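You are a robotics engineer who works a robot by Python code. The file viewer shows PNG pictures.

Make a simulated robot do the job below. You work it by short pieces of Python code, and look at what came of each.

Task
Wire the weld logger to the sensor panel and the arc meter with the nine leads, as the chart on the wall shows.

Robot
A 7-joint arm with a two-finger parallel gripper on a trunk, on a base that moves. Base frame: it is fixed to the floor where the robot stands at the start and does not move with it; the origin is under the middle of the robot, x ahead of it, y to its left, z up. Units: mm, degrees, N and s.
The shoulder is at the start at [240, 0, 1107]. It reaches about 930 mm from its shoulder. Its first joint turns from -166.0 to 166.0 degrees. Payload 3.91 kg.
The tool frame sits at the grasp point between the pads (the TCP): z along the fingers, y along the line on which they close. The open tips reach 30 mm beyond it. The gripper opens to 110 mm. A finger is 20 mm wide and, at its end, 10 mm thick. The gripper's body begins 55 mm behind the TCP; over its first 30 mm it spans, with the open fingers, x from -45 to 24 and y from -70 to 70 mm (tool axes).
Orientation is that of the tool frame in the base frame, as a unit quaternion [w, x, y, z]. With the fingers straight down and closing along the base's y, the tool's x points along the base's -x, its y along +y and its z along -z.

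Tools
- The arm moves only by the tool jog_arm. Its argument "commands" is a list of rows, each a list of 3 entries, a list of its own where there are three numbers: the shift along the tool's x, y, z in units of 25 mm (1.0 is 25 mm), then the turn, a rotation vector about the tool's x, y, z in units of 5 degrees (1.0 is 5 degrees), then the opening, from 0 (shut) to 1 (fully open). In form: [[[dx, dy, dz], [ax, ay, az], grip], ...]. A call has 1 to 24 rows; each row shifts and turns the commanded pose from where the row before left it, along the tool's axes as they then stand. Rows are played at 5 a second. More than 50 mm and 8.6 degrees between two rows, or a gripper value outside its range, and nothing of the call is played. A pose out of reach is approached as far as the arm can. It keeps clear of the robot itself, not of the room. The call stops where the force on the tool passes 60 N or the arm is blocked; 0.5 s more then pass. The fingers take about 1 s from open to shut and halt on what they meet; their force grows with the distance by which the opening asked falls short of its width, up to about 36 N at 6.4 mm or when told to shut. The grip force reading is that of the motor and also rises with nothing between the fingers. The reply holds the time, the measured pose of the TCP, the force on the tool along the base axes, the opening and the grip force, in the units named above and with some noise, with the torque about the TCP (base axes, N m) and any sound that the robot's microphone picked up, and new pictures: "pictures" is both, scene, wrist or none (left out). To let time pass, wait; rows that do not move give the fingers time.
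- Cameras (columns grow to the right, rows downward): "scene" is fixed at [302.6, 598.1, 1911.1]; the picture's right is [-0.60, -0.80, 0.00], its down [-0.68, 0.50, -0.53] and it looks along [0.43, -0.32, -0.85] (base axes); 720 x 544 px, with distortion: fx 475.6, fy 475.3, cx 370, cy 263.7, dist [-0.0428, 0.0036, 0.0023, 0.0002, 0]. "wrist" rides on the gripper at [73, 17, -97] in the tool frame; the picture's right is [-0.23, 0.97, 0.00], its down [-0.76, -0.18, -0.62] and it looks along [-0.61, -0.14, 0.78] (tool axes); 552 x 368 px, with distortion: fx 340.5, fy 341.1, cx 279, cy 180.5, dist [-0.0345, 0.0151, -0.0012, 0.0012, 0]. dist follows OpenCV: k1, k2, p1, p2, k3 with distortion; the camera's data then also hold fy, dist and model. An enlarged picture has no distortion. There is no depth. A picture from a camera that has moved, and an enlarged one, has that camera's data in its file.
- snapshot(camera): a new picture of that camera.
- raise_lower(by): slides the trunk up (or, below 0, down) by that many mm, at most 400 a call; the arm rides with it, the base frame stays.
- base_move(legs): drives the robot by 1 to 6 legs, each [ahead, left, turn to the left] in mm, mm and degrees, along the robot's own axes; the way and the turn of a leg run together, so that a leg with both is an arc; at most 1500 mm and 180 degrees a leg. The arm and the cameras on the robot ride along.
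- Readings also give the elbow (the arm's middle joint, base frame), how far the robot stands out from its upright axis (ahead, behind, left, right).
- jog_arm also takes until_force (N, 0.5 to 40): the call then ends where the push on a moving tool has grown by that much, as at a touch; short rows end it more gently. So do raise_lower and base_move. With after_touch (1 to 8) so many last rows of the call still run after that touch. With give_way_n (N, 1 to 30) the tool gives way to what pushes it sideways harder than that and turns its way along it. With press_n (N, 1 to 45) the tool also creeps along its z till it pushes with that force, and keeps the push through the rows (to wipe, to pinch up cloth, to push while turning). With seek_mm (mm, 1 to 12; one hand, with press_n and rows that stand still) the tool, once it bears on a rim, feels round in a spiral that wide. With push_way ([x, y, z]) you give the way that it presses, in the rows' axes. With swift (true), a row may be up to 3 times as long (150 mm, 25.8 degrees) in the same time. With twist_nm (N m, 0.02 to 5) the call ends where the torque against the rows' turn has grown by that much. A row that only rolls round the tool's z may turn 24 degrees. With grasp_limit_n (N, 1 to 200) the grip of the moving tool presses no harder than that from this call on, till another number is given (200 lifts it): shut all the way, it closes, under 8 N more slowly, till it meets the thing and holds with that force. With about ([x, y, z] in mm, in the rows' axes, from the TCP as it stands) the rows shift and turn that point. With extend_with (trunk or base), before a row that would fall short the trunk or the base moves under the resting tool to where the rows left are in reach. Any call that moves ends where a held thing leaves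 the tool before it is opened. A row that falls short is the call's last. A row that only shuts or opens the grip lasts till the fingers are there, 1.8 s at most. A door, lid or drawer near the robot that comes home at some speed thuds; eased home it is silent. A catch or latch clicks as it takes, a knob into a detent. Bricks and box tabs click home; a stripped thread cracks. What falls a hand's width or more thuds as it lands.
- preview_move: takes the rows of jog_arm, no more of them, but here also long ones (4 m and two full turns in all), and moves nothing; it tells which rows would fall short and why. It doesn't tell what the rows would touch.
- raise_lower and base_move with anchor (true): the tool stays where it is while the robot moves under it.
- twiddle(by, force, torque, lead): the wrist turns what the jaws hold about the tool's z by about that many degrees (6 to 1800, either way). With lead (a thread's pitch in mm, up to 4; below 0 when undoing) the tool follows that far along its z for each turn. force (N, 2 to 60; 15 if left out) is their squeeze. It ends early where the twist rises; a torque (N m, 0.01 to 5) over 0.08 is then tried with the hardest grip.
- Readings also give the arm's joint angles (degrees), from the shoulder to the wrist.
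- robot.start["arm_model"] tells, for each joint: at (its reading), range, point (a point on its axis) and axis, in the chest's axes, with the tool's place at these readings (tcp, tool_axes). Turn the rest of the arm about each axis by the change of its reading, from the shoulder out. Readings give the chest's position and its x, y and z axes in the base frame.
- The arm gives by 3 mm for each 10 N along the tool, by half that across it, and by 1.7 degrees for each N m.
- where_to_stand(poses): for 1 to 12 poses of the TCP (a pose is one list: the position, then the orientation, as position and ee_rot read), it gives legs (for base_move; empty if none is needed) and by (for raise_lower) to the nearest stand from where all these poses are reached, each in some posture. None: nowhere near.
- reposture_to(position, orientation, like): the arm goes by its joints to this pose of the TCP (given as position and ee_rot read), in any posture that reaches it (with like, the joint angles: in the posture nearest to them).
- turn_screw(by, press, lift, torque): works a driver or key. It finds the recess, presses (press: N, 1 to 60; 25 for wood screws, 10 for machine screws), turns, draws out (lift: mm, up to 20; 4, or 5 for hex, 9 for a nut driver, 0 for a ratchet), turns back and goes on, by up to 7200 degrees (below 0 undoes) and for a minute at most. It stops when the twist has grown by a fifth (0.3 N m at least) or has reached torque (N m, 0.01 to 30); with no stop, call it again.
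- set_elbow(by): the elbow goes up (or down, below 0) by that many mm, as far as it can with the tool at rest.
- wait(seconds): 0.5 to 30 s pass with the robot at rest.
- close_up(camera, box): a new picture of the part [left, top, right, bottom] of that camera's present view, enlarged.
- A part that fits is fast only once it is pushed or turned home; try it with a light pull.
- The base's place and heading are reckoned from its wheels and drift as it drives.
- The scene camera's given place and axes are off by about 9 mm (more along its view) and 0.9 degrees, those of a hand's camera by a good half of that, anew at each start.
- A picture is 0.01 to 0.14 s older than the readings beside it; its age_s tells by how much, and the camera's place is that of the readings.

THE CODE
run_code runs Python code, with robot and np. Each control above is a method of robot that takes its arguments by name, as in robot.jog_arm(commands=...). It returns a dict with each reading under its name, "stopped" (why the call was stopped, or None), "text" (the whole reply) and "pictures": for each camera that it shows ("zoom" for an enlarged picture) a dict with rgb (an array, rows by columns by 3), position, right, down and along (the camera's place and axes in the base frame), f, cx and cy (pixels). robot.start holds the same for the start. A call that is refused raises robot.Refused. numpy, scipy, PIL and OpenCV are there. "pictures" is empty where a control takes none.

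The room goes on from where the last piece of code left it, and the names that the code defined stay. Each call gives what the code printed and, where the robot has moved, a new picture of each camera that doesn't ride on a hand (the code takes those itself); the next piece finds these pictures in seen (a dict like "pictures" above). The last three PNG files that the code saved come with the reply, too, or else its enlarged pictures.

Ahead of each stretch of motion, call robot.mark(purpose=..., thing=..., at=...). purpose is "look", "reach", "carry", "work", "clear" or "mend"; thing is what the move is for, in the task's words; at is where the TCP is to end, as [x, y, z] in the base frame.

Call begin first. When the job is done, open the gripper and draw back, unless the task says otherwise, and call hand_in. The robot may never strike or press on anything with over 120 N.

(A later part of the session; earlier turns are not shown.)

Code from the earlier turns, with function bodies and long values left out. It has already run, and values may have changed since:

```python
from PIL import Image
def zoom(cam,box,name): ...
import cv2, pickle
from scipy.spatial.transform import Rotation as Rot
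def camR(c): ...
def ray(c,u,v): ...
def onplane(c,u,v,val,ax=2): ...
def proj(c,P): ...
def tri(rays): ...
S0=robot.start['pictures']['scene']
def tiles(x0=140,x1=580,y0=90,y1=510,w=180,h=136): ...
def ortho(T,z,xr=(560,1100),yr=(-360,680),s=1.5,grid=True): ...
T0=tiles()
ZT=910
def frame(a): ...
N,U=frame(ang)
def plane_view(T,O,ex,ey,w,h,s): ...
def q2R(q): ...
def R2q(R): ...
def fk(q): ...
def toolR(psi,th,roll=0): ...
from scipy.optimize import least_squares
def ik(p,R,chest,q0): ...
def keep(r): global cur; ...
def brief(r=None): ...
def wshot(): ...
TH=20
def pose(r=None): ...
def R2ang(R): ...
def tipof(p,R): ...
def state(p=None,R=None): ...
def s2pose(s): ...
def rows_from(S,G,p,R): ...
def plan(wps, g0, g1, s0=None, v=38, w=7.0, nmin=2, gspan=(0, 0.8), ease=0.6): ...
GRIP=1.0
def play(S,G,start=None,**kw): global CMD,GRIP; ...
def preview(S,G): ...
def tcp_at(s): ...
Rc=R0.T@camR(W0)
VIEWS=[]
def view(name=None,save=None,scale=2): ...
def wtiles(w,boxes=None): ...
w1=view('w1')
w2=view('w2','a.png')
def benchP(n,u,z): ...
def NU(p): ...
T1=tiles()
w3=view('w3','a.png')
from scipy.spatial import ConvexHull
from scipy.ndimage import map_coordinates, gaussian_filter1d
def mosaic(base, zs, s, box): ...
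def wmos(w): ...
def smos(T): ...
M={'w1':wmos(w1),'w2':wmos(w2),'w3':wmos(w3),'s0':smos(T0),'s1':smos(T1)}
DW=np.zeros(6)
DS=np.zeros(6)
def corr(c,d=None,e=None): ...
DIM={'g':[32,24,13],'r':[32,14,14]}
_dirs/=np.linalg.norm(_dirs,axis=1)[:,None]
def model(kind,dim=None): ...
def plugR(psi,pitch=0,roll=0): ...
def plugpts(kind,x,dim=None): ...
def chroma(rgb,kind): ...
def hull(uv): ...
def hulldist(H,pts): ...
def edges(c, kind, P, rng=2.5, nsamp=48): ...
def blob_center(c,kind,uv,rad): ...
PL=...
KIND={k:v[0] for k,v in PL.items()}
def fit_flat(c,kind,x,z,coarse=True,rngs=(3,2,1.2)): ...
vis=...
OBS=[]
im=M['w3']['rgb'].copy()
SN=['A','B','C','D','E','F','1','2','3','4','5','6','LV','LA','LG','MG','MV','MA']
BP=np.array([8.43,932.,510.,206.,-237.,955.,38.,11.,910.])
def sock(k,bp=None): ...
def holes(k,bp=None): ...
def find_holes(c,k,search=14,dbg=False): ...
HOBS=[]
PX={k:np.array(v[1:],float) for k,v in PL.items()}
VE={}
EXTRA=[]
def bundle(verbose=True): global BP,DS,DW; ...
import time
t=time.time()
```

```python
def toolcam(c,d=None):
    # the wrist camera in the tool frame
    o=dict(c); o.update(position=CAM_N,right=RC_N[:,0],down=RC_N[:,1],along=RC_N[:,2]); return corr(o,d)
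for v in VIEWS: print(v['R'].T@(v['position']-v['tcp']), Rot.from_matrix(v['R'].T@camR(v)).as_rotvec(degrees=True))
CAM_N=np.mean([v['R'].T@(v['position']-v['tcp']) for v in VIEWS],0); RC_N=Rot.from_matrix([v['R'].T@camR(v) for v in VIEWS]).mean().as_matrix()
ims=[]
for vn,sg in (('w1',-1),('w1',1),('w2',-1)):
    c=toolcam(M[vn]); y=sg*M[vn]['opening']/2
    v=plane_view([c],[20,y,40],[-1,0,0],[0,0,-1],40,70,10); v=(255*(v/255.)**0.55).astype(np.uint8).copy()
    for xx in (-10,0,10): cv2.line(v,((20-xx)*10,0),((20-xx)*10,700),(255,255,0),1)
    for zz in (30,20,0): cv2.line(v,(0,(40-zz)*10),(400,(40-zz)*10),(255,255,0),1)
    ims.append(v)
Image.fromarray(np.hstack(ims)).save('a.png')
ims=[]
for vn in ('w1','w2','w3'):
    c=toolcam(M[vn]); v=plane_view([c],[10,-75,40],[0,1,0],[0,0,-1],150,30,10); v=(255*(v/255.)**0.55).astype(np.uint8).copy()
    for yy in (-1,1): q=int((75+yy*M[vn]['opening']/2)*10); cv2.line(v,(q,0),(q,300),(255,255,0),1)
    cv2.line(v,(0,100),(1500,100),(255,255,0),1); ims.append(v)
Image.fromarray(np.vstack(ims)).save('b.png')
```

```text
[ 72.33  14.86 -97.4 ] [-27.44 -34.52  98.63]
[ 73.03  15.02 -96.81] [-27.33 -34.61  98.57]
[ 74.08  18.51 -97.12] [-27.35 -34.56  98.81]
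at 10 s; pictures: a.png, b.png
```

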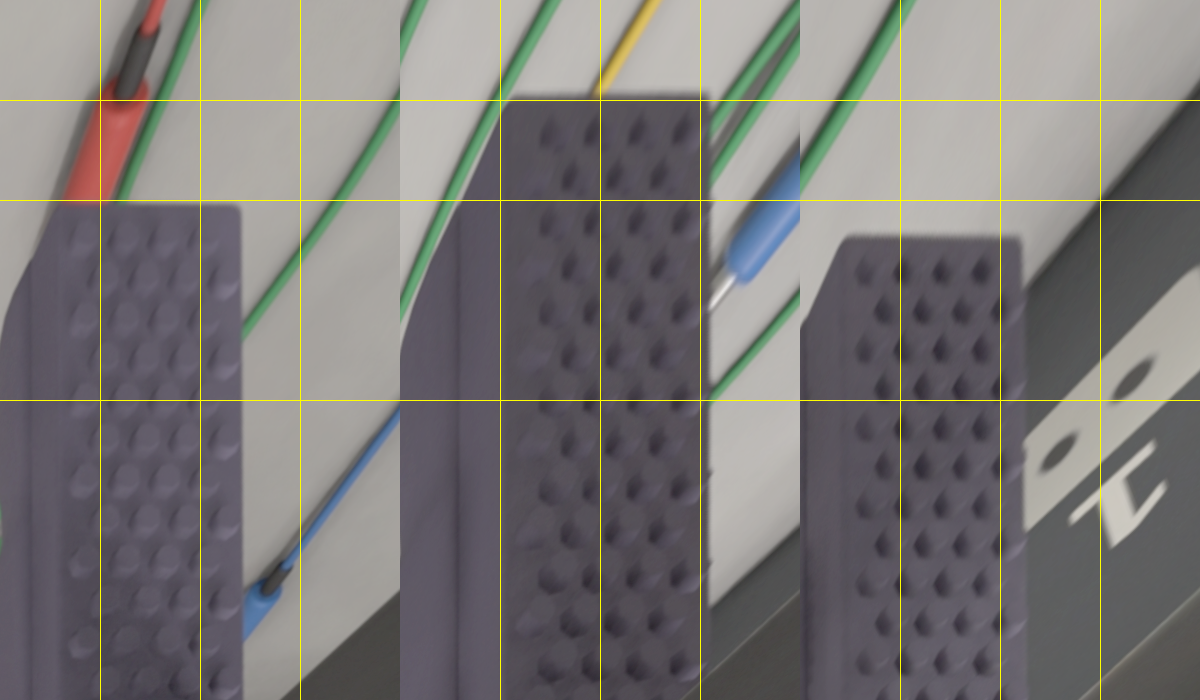

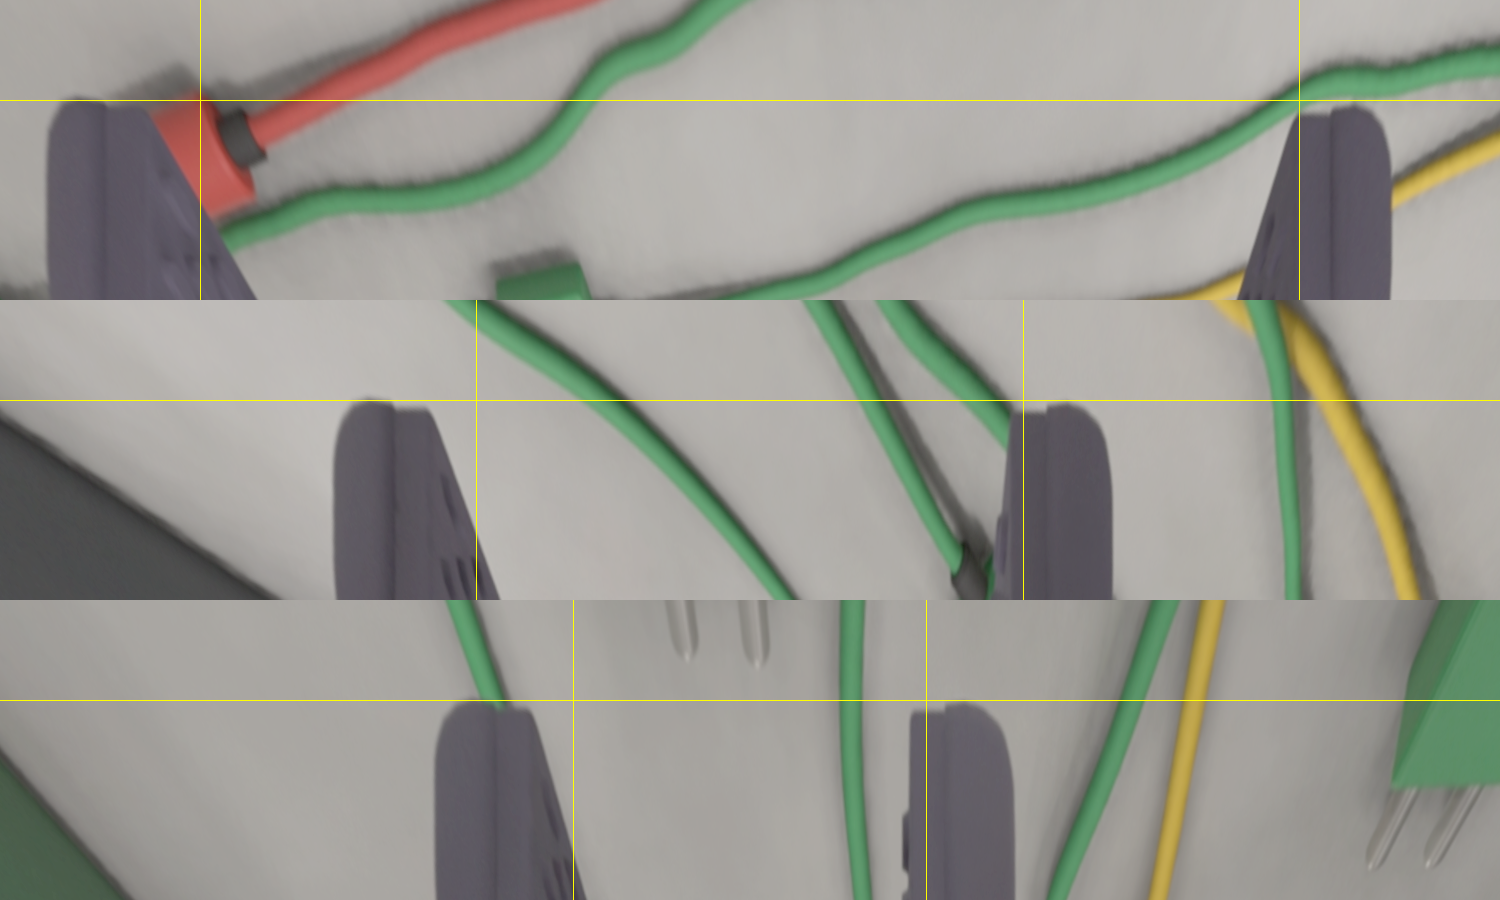

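```python
FO=[]
for vn,sg,sx,P in [('w1',-1,1,(10,-60,29.2)),('w1',1,1,(10,54.7,28.6)),('w2',-1,1,(10,-32,29.1)),('w2',1,1,(10,26.3,28.9)),('w3',-1,1,(10,-21.8,29.1)),('w3',1,1,(10,16,28.9)),
    ('w1',-1,-1,(-4.2,-54.95,19.5)),('w1',1,-1,(-11,54.95,30.6)),('w2',-1,-1,(-2.2,-27.35,16.3))]:
    FO.append((vn,sg,sx,proj(toolcam(M[vn]),P)[0]))
CAM_N=np.array([73,17,-97.])
def fres(dw,a,b): return np.concatenate([proj(toolcam(M[vn],dw),[sx*a,sg*(M[vn]['opening']/2+b),29.3])[0]-p for vn,sg,sx,p in FO])
s=least_squares(lambda x:fres(np.r_[x[:3],DW[3:]],x[3],x[4]),np.r_[DW[:3],10,0.5]); print(s.x,RC_N@s.x[:3],s.fun)
s=least_squares(lambda x:fres(x[:6],x[6],x[7]),np.r_[DW,10,0.5]); print(s.x,RC_N@s.x[:3],s.fun)
```

```text
[1.86 4.57 5.59 9.66 0.81] [-7.3   0.21  1.52] [-2.2   1.28 -1.71 -0.78  0.92  0.29 -1.04  0.1  -0.43  0.6   1.32 -0.43  1.34 -0.3   1.18 -0.86  0.95  0.22]
[ 2.53  6.49  5.95  0.77 -0.98  0.08  9.61  0.82] [-9.13  0.47  0.61] [-1.78  0.3  -1.73  0.03  1.05 -0.25 -1.04  0.44 -0.39  0.22  1.35 -0.25  0.71 -0.79  1.68  0.12  0.37  0.1 ]
at 10 s; pictures: none, as the robot has not moved
```

```python
EXTRA[:]=[lambda dw,bp,ve:(RC_N@dw[:3]-np.array([-7.3,0.2,1.5]))/np.array([0.8,0.5,0.8])]
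def bundle(verbose=False,iters=4):
    global DW,DS,BP,N,U,ZT
    pk=sorted({o[1] for o in OBS}); vs=sorted({o[0] for o in OBS+HOBS}); wv=[v for v in vs if M[v]['kind']=='w']
    x=np.r_[DW,DS,BP,DIM['g'],DIM['r'][:2],np.concatenate([PX[k] for k in pk]),np.concatenate([VE.get(v,np.zeros(6)) for v in wv])]
    ip={k:26+3*i for i,k in enumerate(pk)}; iv={v:26+3*len(pk)+6*i for i,v in enumerate(wv)}
    def cam(x,vn): return corr(M[vn],x[:6],x[iv[vn]:iv[vn]+6]) if vn in iv else corr(M[vn],x[6:12])
    def ci(vn): return list(range(6))+list(range(iv[vn],iv[vn]+6)) if vn in iv else list(range(6,12))
    B=[]
    for vn,k,E in OBS:
        def g(x,vn=vn,k=k,E=E):
            kd=KIND[k]; dim=x[21:24] if kd=='green' else x[24:26]; p=x[ip[k]:ip[k]+3]
            r=hulldist(hull(proj(cam(x,vn),plugpts(kd,[p[0],p[1],x[20]+dim[-1]/2,p[2]],dim))),E); return r/np.sqrt(1+abs(r)/1.5)/2
        B.append((g,ci(vn)+[20]+([21,22,23] if KIND[k]=='green' else [24,25])+list(range(ip[k],ip[k]+3)),(vn,k)))
    for vn in vs:
        hs=[h for h in HOBS if h[0]==vn]
        if hs: B.append((lambda x,vn=vn,hs=hs:(proj(cam(x,vn),[holes(k,x[12:21])[j] for _,k,j,p in hs])-np.array([h[3] for h in hs])).ravel()/0.5,ci(vn)+list(range(12,20)),(vn,'holes')))
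    B.append((lambda x:np.concatenate([x[:3]/5,x[3:6]/0.6,x[6:9]/9,x[9:12]/0.9]+[x[i:i+6]/np.array([.6,.6,.6,.12,.12,.12]) for i in iv.values()]+[np.atleast_1d(g(x[:6],x[12:21],{v:x[i:i+6] for v,i in iv.items()})) for g in EXTRA]),list(range(21))+list(range(26+3*len(pk),len(x))),'prior'))
    for it in range(iters):
        H=np.zeros((len(x),len(x)));b=np.zeros(len(x));cost=0;D={}
        for g,idx,nm in B:
            r=g(x);J=np.zeros((len(r),len(idx)))
            for a,i in enumerate(idx): y=x.copy();y[i]+=1e-3;J[:,a]=(g(y)-r)/1e-3
            H[np.ix_(idx,idx)]+=J.T@J;b[idx]+=J.T@r;cost+=r@r/2;D[nm]=round(float(np.sqrt(np.mean(r*r))),2)
        x=x-np.linalg.solve(H+1e-6*np.eye(len(x)),b)
    sd=np.sqrt(np.diag(np.linalg.inv(H)))
    DW,DS,BP=x[:6].copy(),x[6:12].copy(),x[12:21].copy(); DIM['g']=list(x[21:24]); DIM['r']=[x[24],x[25],x[25]]
    PX.update({k:x[i:i+3].copy() for k,i in ip.items()}); VE.update({v:x[i:i+6].copy() for v,i in iv.items()}); N,U=frame(BP[0]); ZT=BP[8]
    print('cost',cost); print('DW',DW,sd[:6],'tool shift',RC_N@DW[:3]); print('DS',DS,sd[6:12]); print('BP',BP,sd[12:21]); print(x[21:26]); print({v:VE[v] for v in wv})
    if verbose: print(D)
t=time.time(); bundle(True); print(time.time()-t)
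for k,p in PX.items(): print(k,p,NU([p[0],p[1],0])[:2])
def plugview(c,x,z,half=(45,45),s=8,name='a.png',op=None):
    f,l=frame(x[2]); O=np.array([x[0],x[1],z])+f*half[0]+l*half[1]
    v=plane_view([c],O,-l,-f,2*half[1],2*half[0],s).copy()
    if op:
        for sg in (-1,1): cv2.rectangle(v,(int((half[1]+sg*op/2)*s),int((half[0]-8)*s)),(int((half[1]+sg*(op/2+10))*s),int((half[0]+12)*s)),(255,0,255),1)
    if name: Image.fromarray(v).save(name)
    return v
plugview(corr(M['s0']),PX['G2L'],ZT+2,op=33);
```

```text
cost 25.280643879644643
DW [ 1.57  4.38  4.98  0.03 -0.54  0.18] [0.47 0.74 0.71 0.11 0.17 0.16] tool shift [-6.72  0.05  1.16]
DS [ 3.13  3.48 12.63  0.27 -0.57 -0.58] [2.73 2.52 3.08 0.13 0.16 0.18]
BP [   9.43  942.57  496.    194.07 -248.68  950.97   37.89   10.95  901.27] [0.21 1.41 2.72 2.4  2.86 1.24 0.14 0.08 1.3 ]
[31.57 24.66 13.04 31.88 13.65]
{'w1': array([ 0.05, -0.1 , -0.28, -0.02,  0.03, -0.03]), 'w2': array([-0.68,  0.04,  0.1 ,  0.01,  0.07, -0.03]), 'w3': array([ 0.66,  0.1 ,  0.24,  0.09, -0.04,  0.05])}
{('s0', 'G1L'): 0.16, ('s0', 'G1R'): 0.08, ('s0', 'BL'): 0.17, ('s0', 'BR'): 0.15, ('s0', 'G2L'): 0.17, ('s0', 'G2R'): 0.09, ('s0', 'G3L'): 0.1, ('s0', 'G3R'): 0.08, ('s0', 'G4L'): 0.1, ('s0', 'G4R'): 0.11, ('s0', 'YL'): 0.2, ('s0', 'YR'): 0.18, ('s0', 'G5L'): 0.15, ('s0', 'RL'): 0.11, ('s0', 'G6L'): 0.13, ('s1', 'G5R'): 0.15, ('s1', 'RR'): 0.13, ('s1', 'G6R'): 0.25, ('w1', 'G6R'): 0.13, ('w1', 'G4R'): 0.1, ('w1', 'G3R'): 0.08, ('w1', 'G1R'): 0.14, ('w1', 'YR'): 0.12, ('w1', 'BL'): 0.2, ('w2', 'BL'): 0.17, ('w2', 'G5L'): 0.16, ('w2', 'YL'): 0.25, ('w2', 'G3L'): 0.13, ('w3', 'G2L'): 0.18, ('w3', 'G5L'): 0.15, ('w3', 'YL'): 0.34, ('w3', 'G6L'): 0.19, ('s0', 'holes'): 0.17, ('w2', 'holes'): 0.21, ('w3', 'holes'): 0.2, 'prior': 0.58}
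2.5687530040740967
G1L [773.49 540.68  99.38] [851.63 406.64]
G1R [ 882.7  -116.12  -80.42] [ 851.74 -259.18]
BL [799.58 215.15  99.5 ] [824.03  81.23]
BR [ 876.69 -245.37  -80.59] [ 824.64 -385.7 ]
G2L [749.55 420.96  94.65] [808.39 292.46]
G2R [ 789.5  -242.36  -86.61] [ 739.12 -368.45]
G3L [700.12 606.6   99.54] [790.05 483.69]
G3R [809.03 -49.21 -80.24] [ 790.03 -181.1 ]
G4L [652.28 633.47 103.41] [747.26 518.04]
G4R [734.19 -25.55 -83.43] [ 720.08 -145.5 ]
YL [647.06 537.99 103.03] [726.46 424.7 ]
YR [744.58  84.58 -79.12] [748.38 -38.56]
G5L [625.12 425.25  99.3 ] [686.34 317.08]
G5R [ 733.71 -232.12  -80.2 ] [ 685.77 -349.2 ]
RL [624.81 338.86  99.94] [671.89 231.91]
RR [ 702.68 -121.48  -80.75] [ 673.28 -234.97]
G6L [551.39 638.43  98.86] [648.54 539.46]
G6R [654.49 -19.84 -80.85] [ 642.39 -126.81]
at 10 s; pictures: a.png
```

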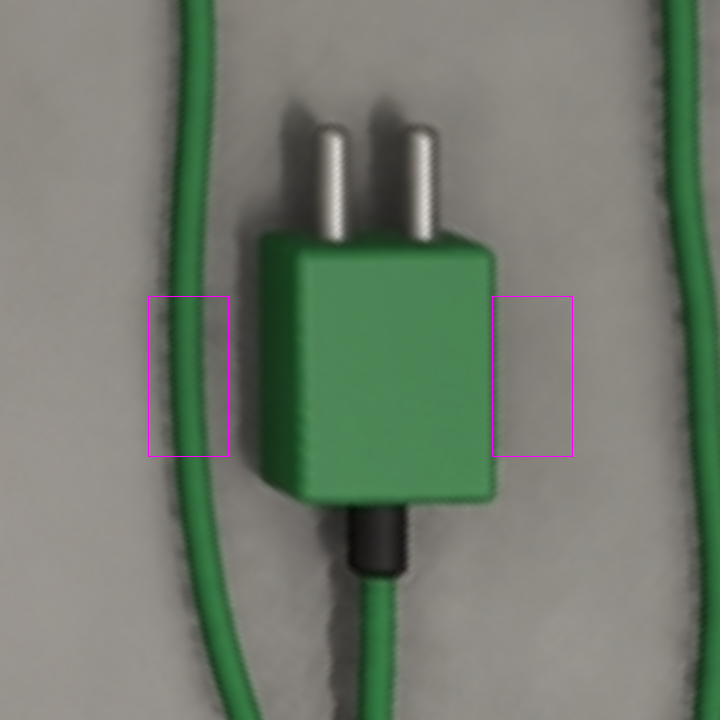

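```python
def toolpose(c,e=None):
    o=corr(c,np.zeros(6),e); R=camR(o)@RC_N.T; return o['position']-R@CAM_N,R
def vstate(c,e=None): return state(*toolpose(c,e))
def grasp_state(x,h=5.0,back=2.0,th=TH):
    f,l=frame(x[2]); return np.r_[np.array([x[0],x[1],ZT+h])-back*f,x[2],th,0]
def look(name,save=None,boxes=None):
    w=view(name); wtiles(w,boxes); M[name]=wmos(w)
    if save: Image.fromarray(M[name]['rgb']).save(save)
    return M[name]
s0=vstate(M['w3'],VE['w3']); print(s0,state())
g=grasp_state(PX['G2L'],h=7.5); a=g.copy(); a[2]+=22
robot.mark(purpose='reach',thing='first green lead, plug for sensor panel F',at=tcp_at(g))
S,G=plan([a,g],GRIP,0.30,s0=s0,v=16,gspan=(0,0.4)); print(S)
play(S,G,start=s0); brief(); print(g,state())
c=look('w4','a.png'); print(vstate(c))
```

```text
[744.56 397.74 980.02  97.97  20.     0.26] [745.16 398.92 980.1   98.03  19.94   0.24]
[[745.34 400.93 975.86  97.47  20.     0.22]
 [747.11 408.24 964.93  96.33  20.     0.13]
 [748.55 414.18 953.18  95.4   20.     0.06]
 [749.48 418.02 940.54  94.8   20.     0.01]
 [749.71 418.97 927.34  94.65  20.     0.  ]
 [749.71 418.97 914.08  94.65  20.     0.  ]
 [749.71 418.97 908.77  94.65  20.     0.  ]]
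{'t': 11.8, 'stopped': None, 'position': [750.3, 410.2, 937.4], 'contact_force': [1.0, 0.0, -0.7], 'torque': [0.04, -0.02, -0.01], 'opening': 33.2, 'grasp_force': 0.1, 'joint angles': [-72.6, 99.7, 93.3, 110.4, -83.1, -96.9, -131.6], 'elbow': [450.8, 526.3, 1164.4]}
[749.71 418.97 908.77  94.65  20.     0.  ] [749.46 420.38 909.19  94.69  19.9    0.  ]
[749.75 419.12 908.47  94.66  19.92   0.01]
at 12 s; pictures: scene, a.png
```

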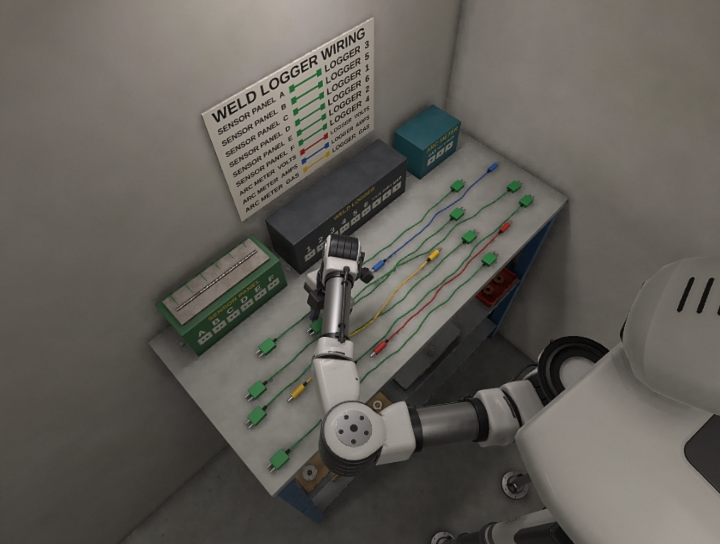

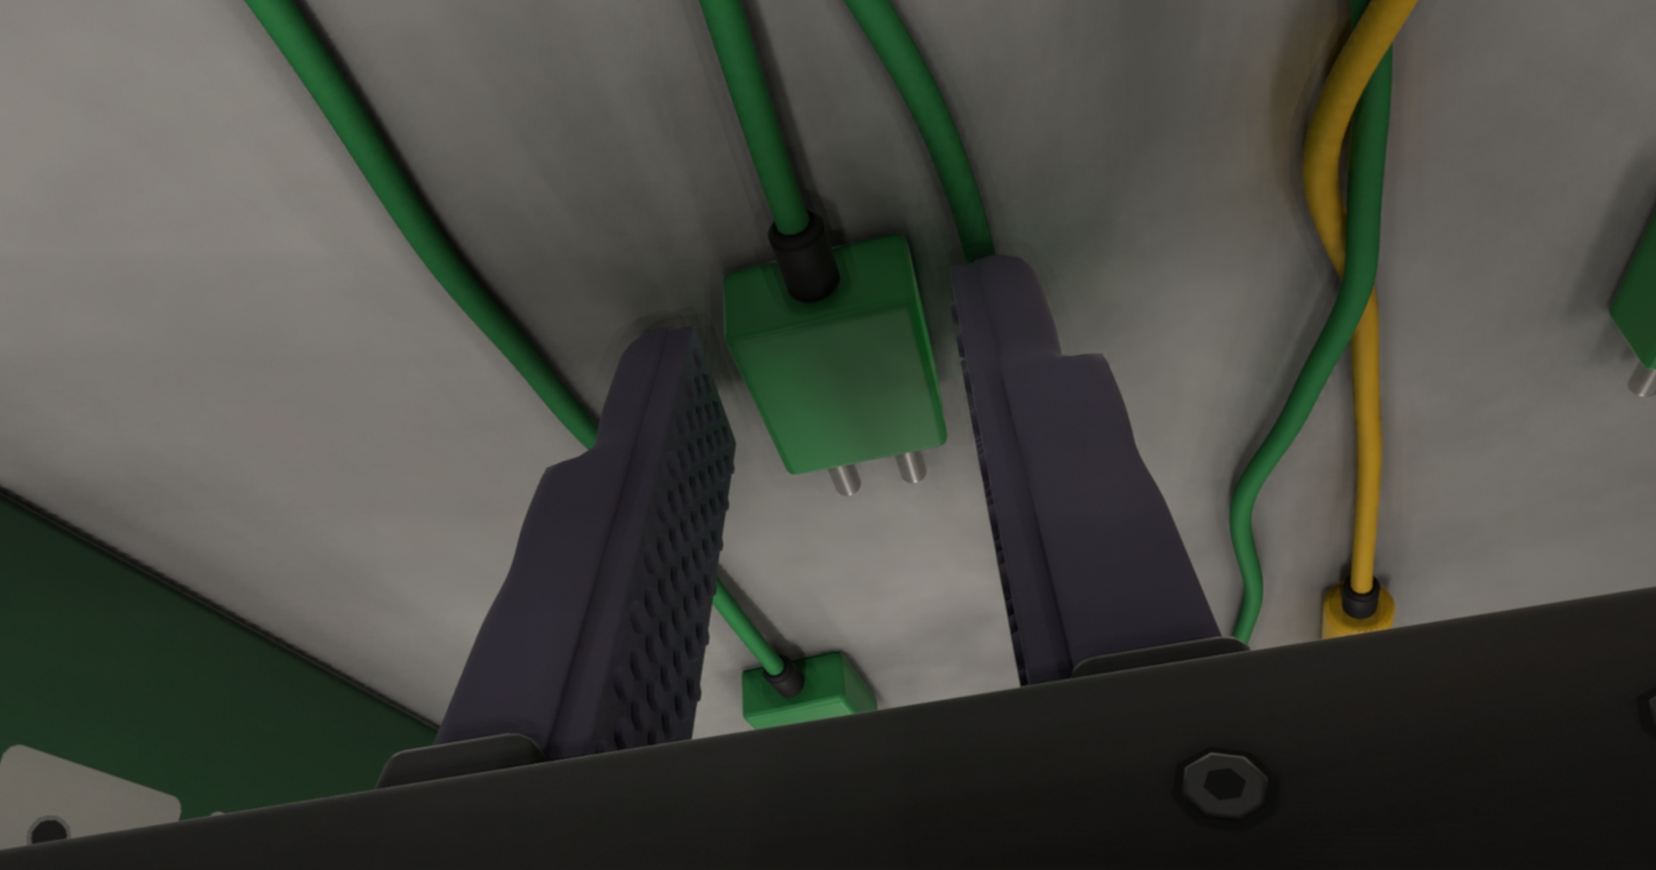

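```python
x,E,e=fit_flat(corr(M['w4']),'green',PX['G2L'],ZT+6.5,coarse=False,rngs=(2,1.2)); print(x,len(E),e)
OBS.append(['w4','G2L',E]); bundle()
def grip(g,n=1,**kw):
    global GRIP
    r=keep(robot.jog_arm(commands=[[[0,0,0],[0,0,0],float(g)]]*n,**kw)); GRIP=g; return r
# plug pose in the tool frame before closing
p,R=toolpose(M['w4'],VE['w4']); print('plug in tool',R.T@(np.r_[PX['G2L'][:2],ZT+6.5]-p), vstate(M['w4'],VE['w4']))
grip(0); brief()
c=look('w5','a.png'); print(vstate(c))
```

```text
[749.05 420.47  94.91] 44 0.0782206606878735
cost 26.37234804335958
DW [ 1.51  4.4   4.99  0.03 -0.52  0.16] [0.46 0.74 0.7  0.1  0.16 0.15] tool shift [-6.72 -0.01  1.16]
DS [ 3.56  3.62 12.64  0.27 -0.59 -0.6 ] [2.37 2.29 2.63 0.11 0.14 0.16]
BP [   9.46  942.58  495.57  193.63 -249.14  950.9    37.89   10.95  901.24] [0.19 1.18 2.4  2.15 2.52 1.12 0.11 0.07 1.12]
[31.57 24.71 12.94 31.89 13.65]
{'w1': array([ 0.05, -0.13, -0.3 , -0.03,  0.04, -0.03]), 'w2': array([-0.78, -0.01,  0.03,  0.01,  0.08, -0.02]), 'w3': array([ 0.5 ,  0.05,  0.16,  0.09, -0.03,  0.06]), 'w4': array([ 0.27,  0.13,  0.19,  0.02, -0.01, -0.01])}
plug in tool [-1.29  0.5  31.45] [750.02 419.26 908.66  94.64  19.94   0.  ]
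{'t': 12.5, 'stopped': None, 'position': [750.3, 410.2, 937.3], 'contact_force': [-0.4, -0.2, -0.7], 'torque': [0.03, 0.03, 0.0], 'opening': 23.8, 'grasp_force': 36.3, 'joint angles': [-72.6, 99.6, 93.3, 110.4, -83.1, -96.9, -131.6], 'elbow': [450.8, 526.3, 1164.4]}
[749.66 419.01 908.37  94.65  19.92   0.  ]
at 13 s; pictures: scene, a.png
```

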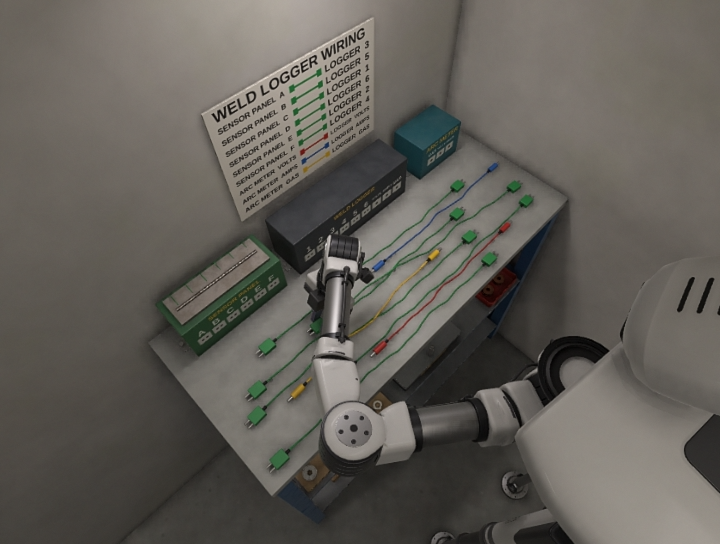

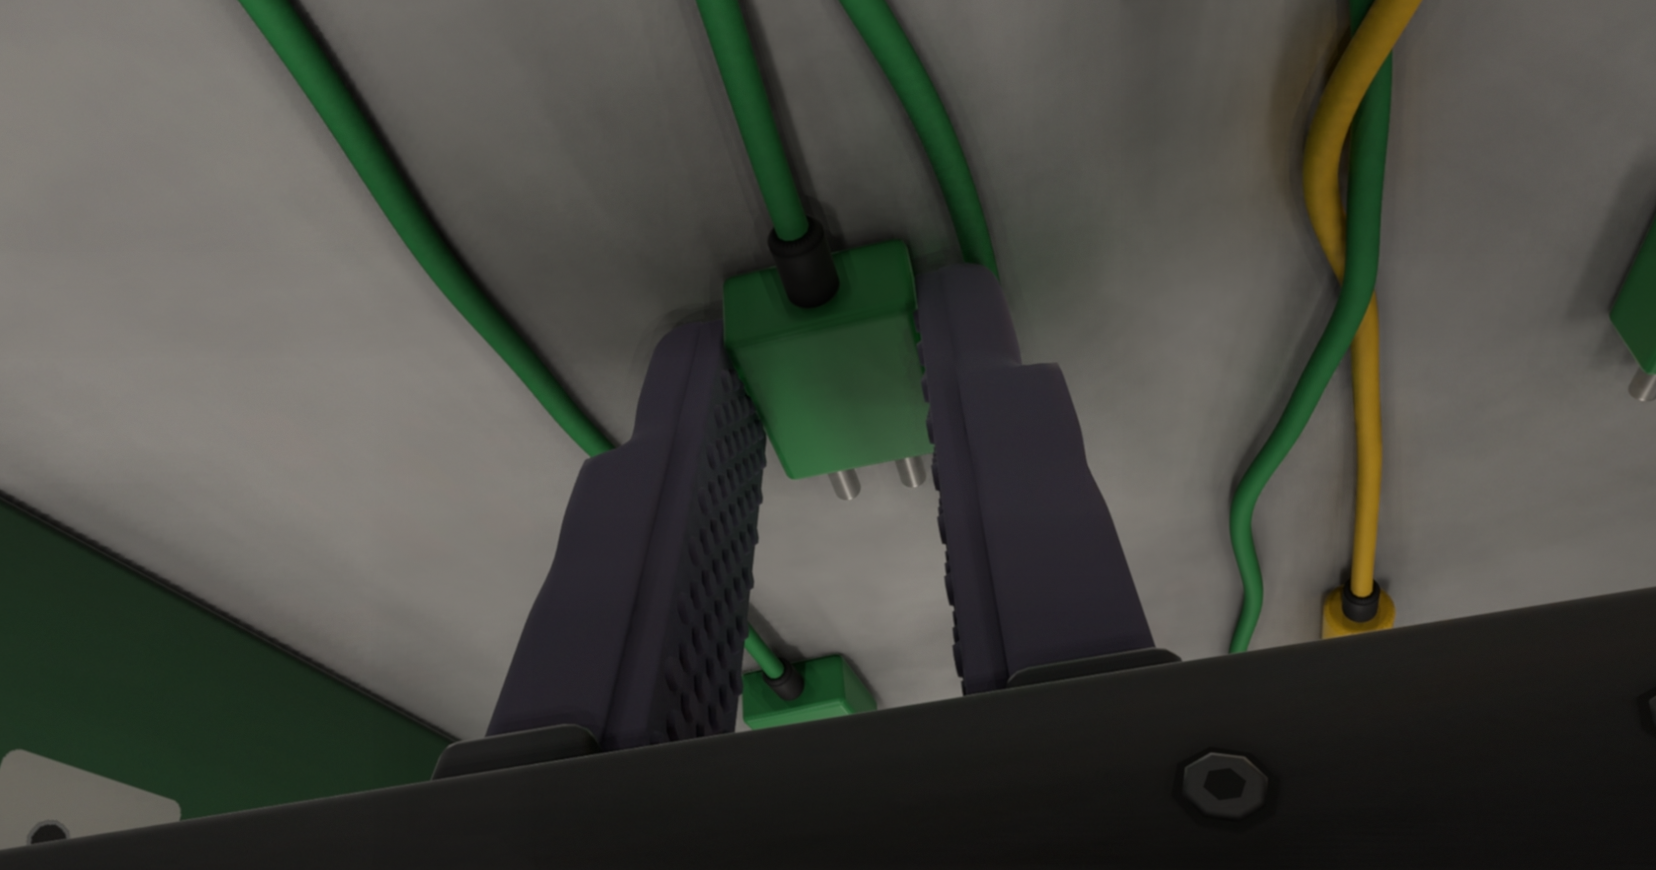

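```python
A_T=toolR(0,TH).T   # level frame (forward,left,up at the tips) -> tool
def hand_pts(kind,h,P=None):
    # h: forward,left,up from the finger tips' middle, yaw, pitch
    P=model(kind) if P is None else P
    return (P@plugR(h[3],h[4]).T+np.array(h[:3]))@A_T.T+np.array([0,0,30.])
def inhand(c,kind,h0,draw=None,rngs=(2.5,1.5,1.0),prior=(3,0.7,3,0.5,6)):
    tc=toolcam(c); w=c['opening']/2; h=np.array(h0,float); h0=h.copy()
    Hf=hull(proj(tc,[[x,y,z] for x in(-10.5,10.5) for y in(w-0.3,w+11) for z in(30,-30)]))
    for rng in rngs:
        E,sc=edges(tc,kind,hand_pts(kind,h),rng,nsamp=110); E=E[hulldist(Hf,E)>5]
        s=least_squares(lambda y:np.r_[hulldist(hull(proj(tc,hand_pts(kind,y))),E)/1.0,(y-h0)/np.array(prior)],h,loss='soft_l1',f_scale=0.7,diff_step=None,x_scale=1.0); h=s.x
    sd=np.sqrt(np.diag(np.linalg.inv(s.jac.T@s.jac))); print('in hand',h,'sd',sd,'n',len(E),'res',np.median(abs(s.fun)).round(2))
    if draw:
        im=c['rgb'].copy()
        for p in E: cv2.circle(im,tuple(p.round().astype(int)),1,(255,0,255),-1)
        pins=[[30,5.5,0],[30,-5.5,0]] if kind=='green' else [[30,0,0]]
        for p in proj(tc,hand_pts(kind,h,np.array(pins,float))): cv2.circle(im,tuple(p.round().astype(int)),2,(255,0,0),-1)
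        Image.fromarray(im[150:750,450:1250]).resize((1200,900),Image.LANCZOS).save(draw)
    return h
h=inhand(M['w4'],'green',[2,0,-1,0,0]); H0=inhand(M['w5'],'green',[2,0,-1,0,0],'b.png')
def ins_state(k,h,gap,dz=0):
    # hand state that holds the plug level on the socket's axis, pin tips gap mm off the face
    th=TH-h[4]; R=toolR(BP[0]-h[3],th); ctr=sock(k)-N*(30+gap)+np.array([0,0,dz])
    return np.r_[ctr-R@(A_T@np.array(h[:3])),BP[0]-h[3],th,0]
s0=vstate(M['w5']); tgt=ins_state('F',[2,0,-1,0,0],12)
up=s0.copy(); up[2]+=28; up[3]-=3
mid=0.35*s0+0.65*tgt; mid[2]=tgt[2]+18
robot.mark(purpose='carry',thing='first green lead, plug to sensor panel F',at=tcp_at(tgt))
S,G=plan([up,mid,tgt],0,0,s0=s0,v=22); print(S); print(preview(S,G))
play(S,G,start=s0); brief()
c=look('w6','a.png'); print(tgt,vstate(c)); h=inhand(c,'green',H0,'c.png')
```

```text
in hand [ 1.53  0.53 -0.78  0.21 -0.33] sd [0.17 0.04 0.16 0.13 0.25] n 102 res 0.17
in hand [ 1.82  0.37 -0.12  0.38 -0.42] sd [0.28 0.08 0.26 0.16 0.34] n 72 res 0.18
[[749.66 419.01 916.67  94.07  19.92   0.  ]
 [749.68 419.02 937.26  91.33  19.92   0.  ]
 [753.88 420.51 948.48  84.72  19.92   0.  ]
 [760.55 422.88 955.13  78.12  19.93   0.  ]
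 [768.03 425.54 959.93  71.52  19.94   0.  ]
 [775.88 428.33 963.55  64.92  19.94   0.  ]
 [783.85 431.16 966.3   58.32  19.95   0.  ]
 [791.76 433.97 968.28  51.71  19.96   0.  ]
 [799.44 436.69 969.52  45.11  19.97   0.  ]
 [806.6  439.24 969.89  38.51  19.97   0.  ]
 [813.41 441.66 968.59  31.91  19.98   0.  ]
 [820.14 444.05 965.42  25.31  19.99   0.  ]
 [826.8  446.41 960.66  18.7   19.99   0.  ]
 [833.4  448.76 954.62  12.1   20.     0.  ]
 [836.03 449.69 951.9    9.46  20.    -0.  ]]
every row is in reach
{'t': 16.0, 'stopped': None, 'position': [827.1, 448.5, 980.2], 'contact_force': [0.6, -0.9, -0.2], 'torque': [-0.01, 0.02, 0.0], 'opening': 23.8, 'grasp_force': 35.9, 'joint angles': [-79.0, 95.4, 84.8, 101.4, -85.5, -77.0, -33.2], 'elbow': [414.0, 544.7, 1144.5]}
[836.03 449.69 951.9    9.46  20.     0.  ] [836.46 449.8  951.11   9.43  20.1    0.05]
in hand [ 2.23  0.27 -0.57  0.61  0.35] sd [0.34 0.1  0.32 0.18 0.43] n 66 res 0.24
at 16 s; pictures: scene, b.png, a.png, c.png
```

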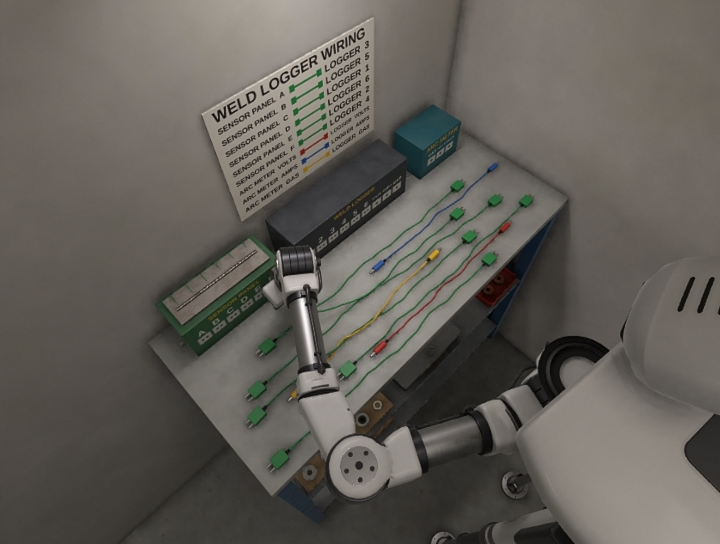

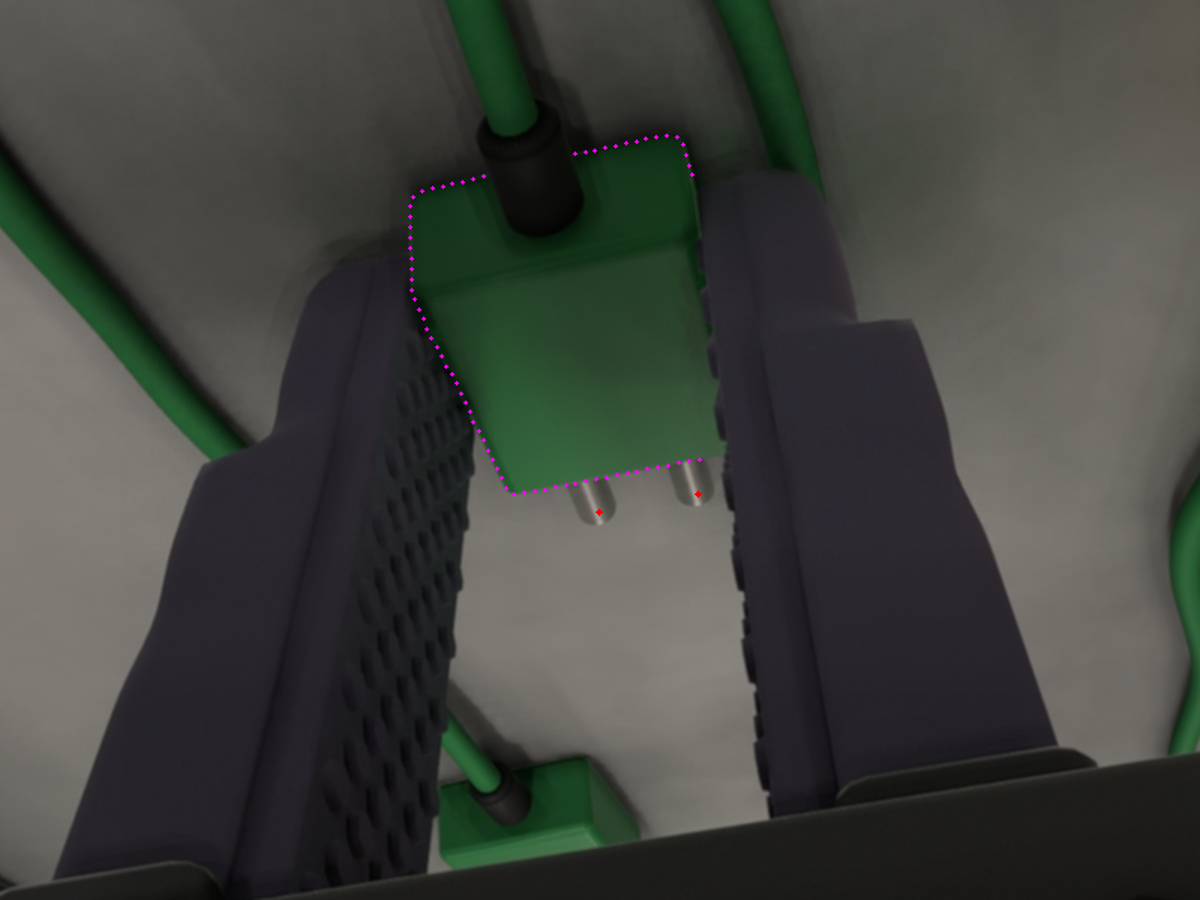

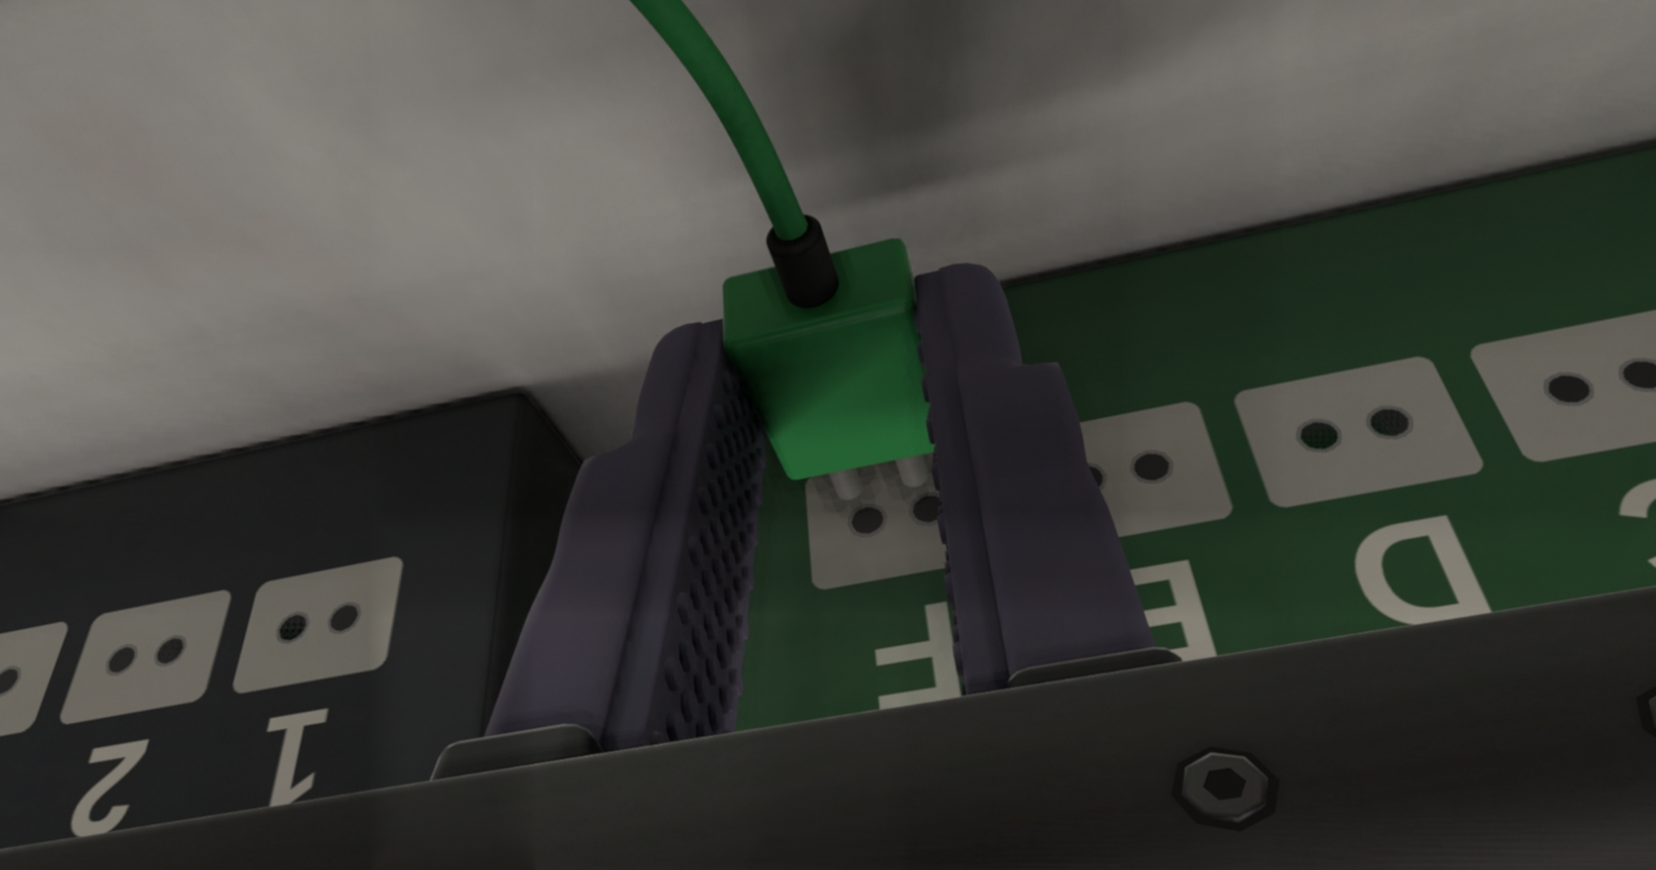

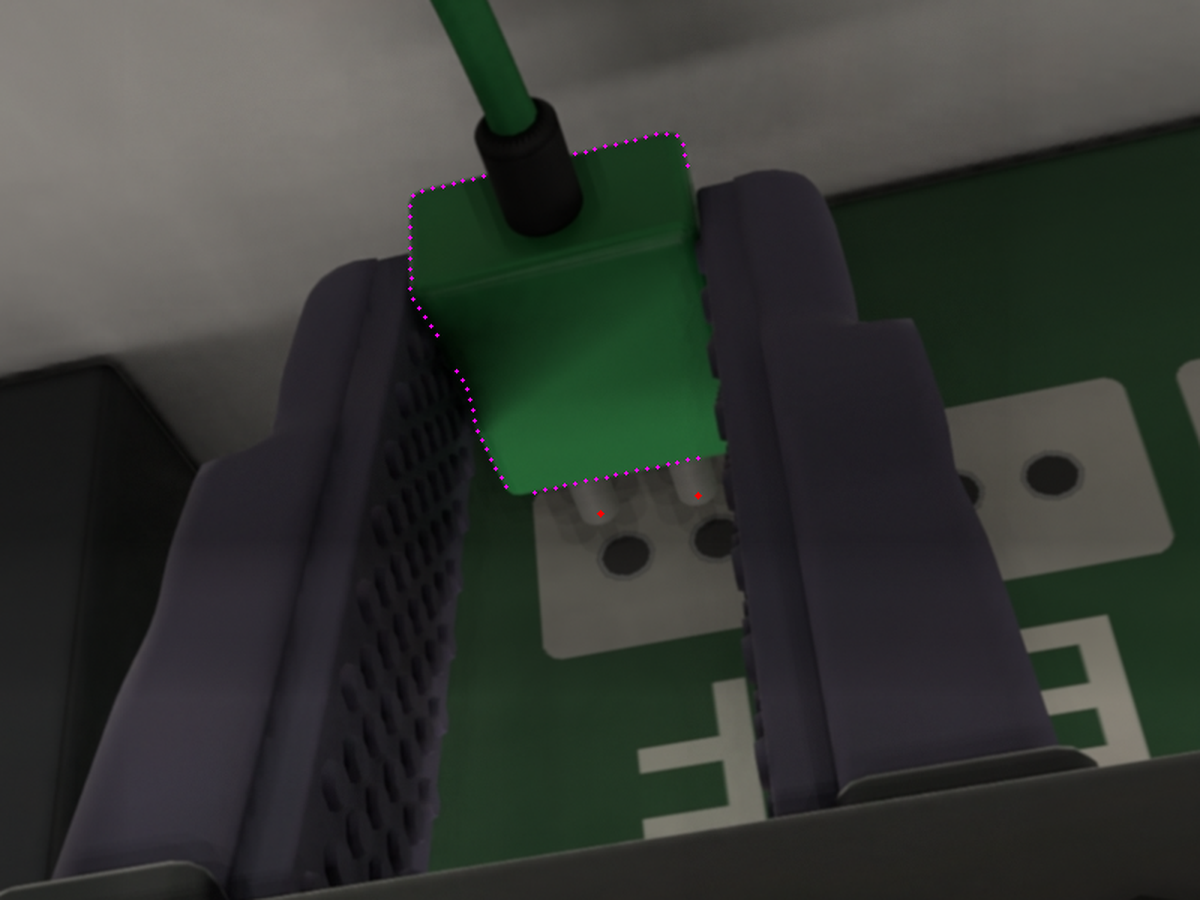

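```python
def add_holes(vn,ks,search=5,dbg=True):
    HOBS[:]=[h for h in HOBS if h[0]!=vn]
    for k in ks:
        for j,p in enumerate(find_holes(corr(M[vn],None,VE.get(vn)),k,dbg=dbg,search=search)):
            if p is not None: HOBS.append([vn,k,j,p])
add_holes('w6',['C','D','E','F','1','2']); bundle(True)
def pins_rel(vn,k,h):
    p,R=toolpose(M[vn],VE[vn]); t=p+R@hand_pts('green',h,np.array([[30,0,0.],[0,0,0]])).T.T[0]; return NU(t-sock(k))
for hh in (H0,h): print(pins_rel('w6','F',hh))
print(vstate(M['w6'],VE['w6']))
```

```text
C 0.4 0.0 False -17.52 -17.0
C 0.4 2.9 True -1.48 1.51
D 0.95 2.89 True -1.41 1.55
D 0.95 2.86 True -1.42 1.51
E 0.49 2.89 True -1.34 1.58
E 0.49 1.41 False -1.48 1.21
F 0.5 3.33 False -2.76 1.68
F 0.5 3.01 True -1.19 2.04
1 0.94 2.92 True -0.86 1.7
1 0.94 2.87 True -0.8 1.65
2 0.95 2.9 True -0.86 1.66
2 0.95 2.9 True -0.8 1.67
cost 36.95110049315446
DW [ 1.44  4.56  5.32  0.04 -0.44  0.1 ] [0.38 0.7  0.55 0.09 0.11 0.1 ] tool shift [-7.03 -0.15  1.32]
DS [ 4.13  4.05 11.25  0.28 -0.65 -0.69] [2.24 1.95 1.87 0.09 0.12 0.1 ]
BP [   9.57  943.53  495.16  192.63 -250.9   950.13   37.95   10.98  900.53] [0.12 0.76 1.74 1.64 1.97 0.98 0.08 0.05 0.99]
[31.62 24.75 12.99 31.93 13.67]
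{'w1': array([ 0.01, -0.16, -0.28, -0.05,  0.04, -0.02]), 'w2': array([-0.88, -0.04, -0.11,  0.01,  0.12, -0.01]), 'w3': array([ 0.57,  0.25, -0.22,  0.08,  0.  ,  0.06]), 'w4': array([ 0.22,  0.16, -0.11,  0.01, -0.01, -0.01]), 'w6': array([ 0.14, -0.18,  0.79, -0.02, -0.04,  0.  ])}
{('s0', 'G1L'): 0.16, ('s0', 'G1R'): 0.08, ('s0', 'BL'): 0.18, ('s0', 'BR'): 0.15, ('s0', 'G2L'): 0.17, ('s0', 'G2R'): 0.09, ('s0', 'G3L'): 0.09, ('s0', 'G3R'): 0.08, ('s0', 'G4L'): 0.1, ('s0', 'G4R'): 0.11, ('s0', 'YL'): 0.2, ('s0', 'YR'): 0.18, ('s0', 'G5L'): 0.15, ('s0', 'RL'): 0.11, ('s0', 'G6L'): 0.13, ('s1', 'G5R'): 0.16, ('s1', 'RR'): 0.14, ('s1', 'G6R'): 0.26, ('w1', 'G6R'): 0.12, ('w1', 'G4R'): 0.1, ('w1', 'G3R'): 0.08, ('w1', 'G1R'): 0.14, ('w1', 'YR'): 0.12, ('w1', 'BL'): 0.2, ('w2', 'BL'): 0.18, ('w2', 'G5L'): 0.18, ('w2', 'YL'): 0.26, ('w2', 'G3L'): 0.13, ('w3', 'G2L'): 0.21, ('w3', 'G5L'): 0.15, ('w3', 'YL'): 0.34, ('w3', 'G6L'): 0.18, ('w4', 'G2L'): 0.18, ('s0', 'holes'): 0.17, ('w2', 'holes'): 0.2, ('w3', 'holes'): 0.26, ('w6', 'holes'): 0.99, 'prior': 0.56}
[-11.97  -0.72   1.51]
[-11.57  -0.7    1.46]
[836.62 449.61 951.91   9.43  20.13   0.02]
at 16 s; pictures: none, as the robot has not moved
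```

```python
HOBS[:]=[o for o in HOBS if not(o[0]=='w6' and o[1]=='F')]; bundle()
H=np.array([2.0,0.3,-0.4,0.3,0.]); print(pins_rel('w6','F',H))
s0=vstate(M['w6'],VE['w6']); Hs=H.copy(); Hs[3]=0
S=np.array([ins_state('F',Hs,g) for g in (8,5,2.5,0.5,-1.5,-3.5)]); S[0]=0.3*s0+0.7*ins_state('F',Hs,7)
robot.mark(purpose='work',thing='first green lead, plug into sensor panel F',at=tcp_at(ins_state('F',Hs,-14)))
play(S,np.zeros(len(S)),start=s0,until_force=10); brief(); print(cur['text'][:200])
c=look('w7','a.png'); print(S[-1],vstate(c)); h=inhand(c,'green',H)
```

```text
cost 28.625492634588802
DW [ 1.44  4.56  5.31  0.04 -0.44  0.1 ] [0.38 0.7  0.55 0.09 0.11 0.1 ] tool shift [-7.02 -0.15  1.31]
DS [ 4.12  4.12 11.27  0.28 -0.65 -0.69] [2.25 1.85 1.88 0.09 0.12 0.1 ]
BP [   9.57  943.53  495.13  192.62 -250.93  950.16   37.95   10.98  900.55] [0.12 0.75 1.76 1.65 1.96 0.99 0.08 0.05 0.99]
[31.62 24.75 12.99 31.93 13.67]
{'w1': array([ 0.01, -0.16, -0.28, -0.05,  0.04, -0.02]), 'w2': array([-0.88, -0.03, -0.11,  0.01,  0.12, -0.01]), 'w3': array([ 0.57,  0.24, -0.21,  0.08,  0.  ,  0.06]), 'w4': array([ 0.22,  0.16, -0.1 ,  0.01, -0.01, -0.01]), 'w6': array([ 0.14, -0.17,  0.77, -0.03, -0.04, -0.  ])}
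[-11.79  -0.82   1.4 ]
{'t': 17.7, 'stopped': None, 'position': [840.2, 452.3, 979.6], 'contact_force': [-1.7, -0.1, -0.1], 'torque': [-0.03, 0.05, -0.03], 'opening': 23.8, 'grasp_force': 35.9, 'joint angles': [-76.9, 95.1, 84.9, 98.1, -85.3, -77.1, -32.0], 'elbow': [423.7, 538.5, 1142.2]}
t: 17.7
position: [840.2, 452.3, 979.6]
ee_rot: [0.174, -0.082, 0.981, 0.014]
contact_force: [-1.7, -0.1, -0.1]
torque: [-0.03, 0.05, -0.03]
opening: 23.8
grasp_force: 35.9
joint angles: [-76.9, 95.1,
[851.55 453.03 950.56   9.57  20.     0.  ] [850.58 453.35 951.52   9.46  20.06   0.11]
in hand [ 2.58  0.33 -0.59  0.72  0.12] sd [0.36 0.1  0.35 0.19 0.45] n 68 res 0.32
at 18 s; pictures: scene, a.png
```

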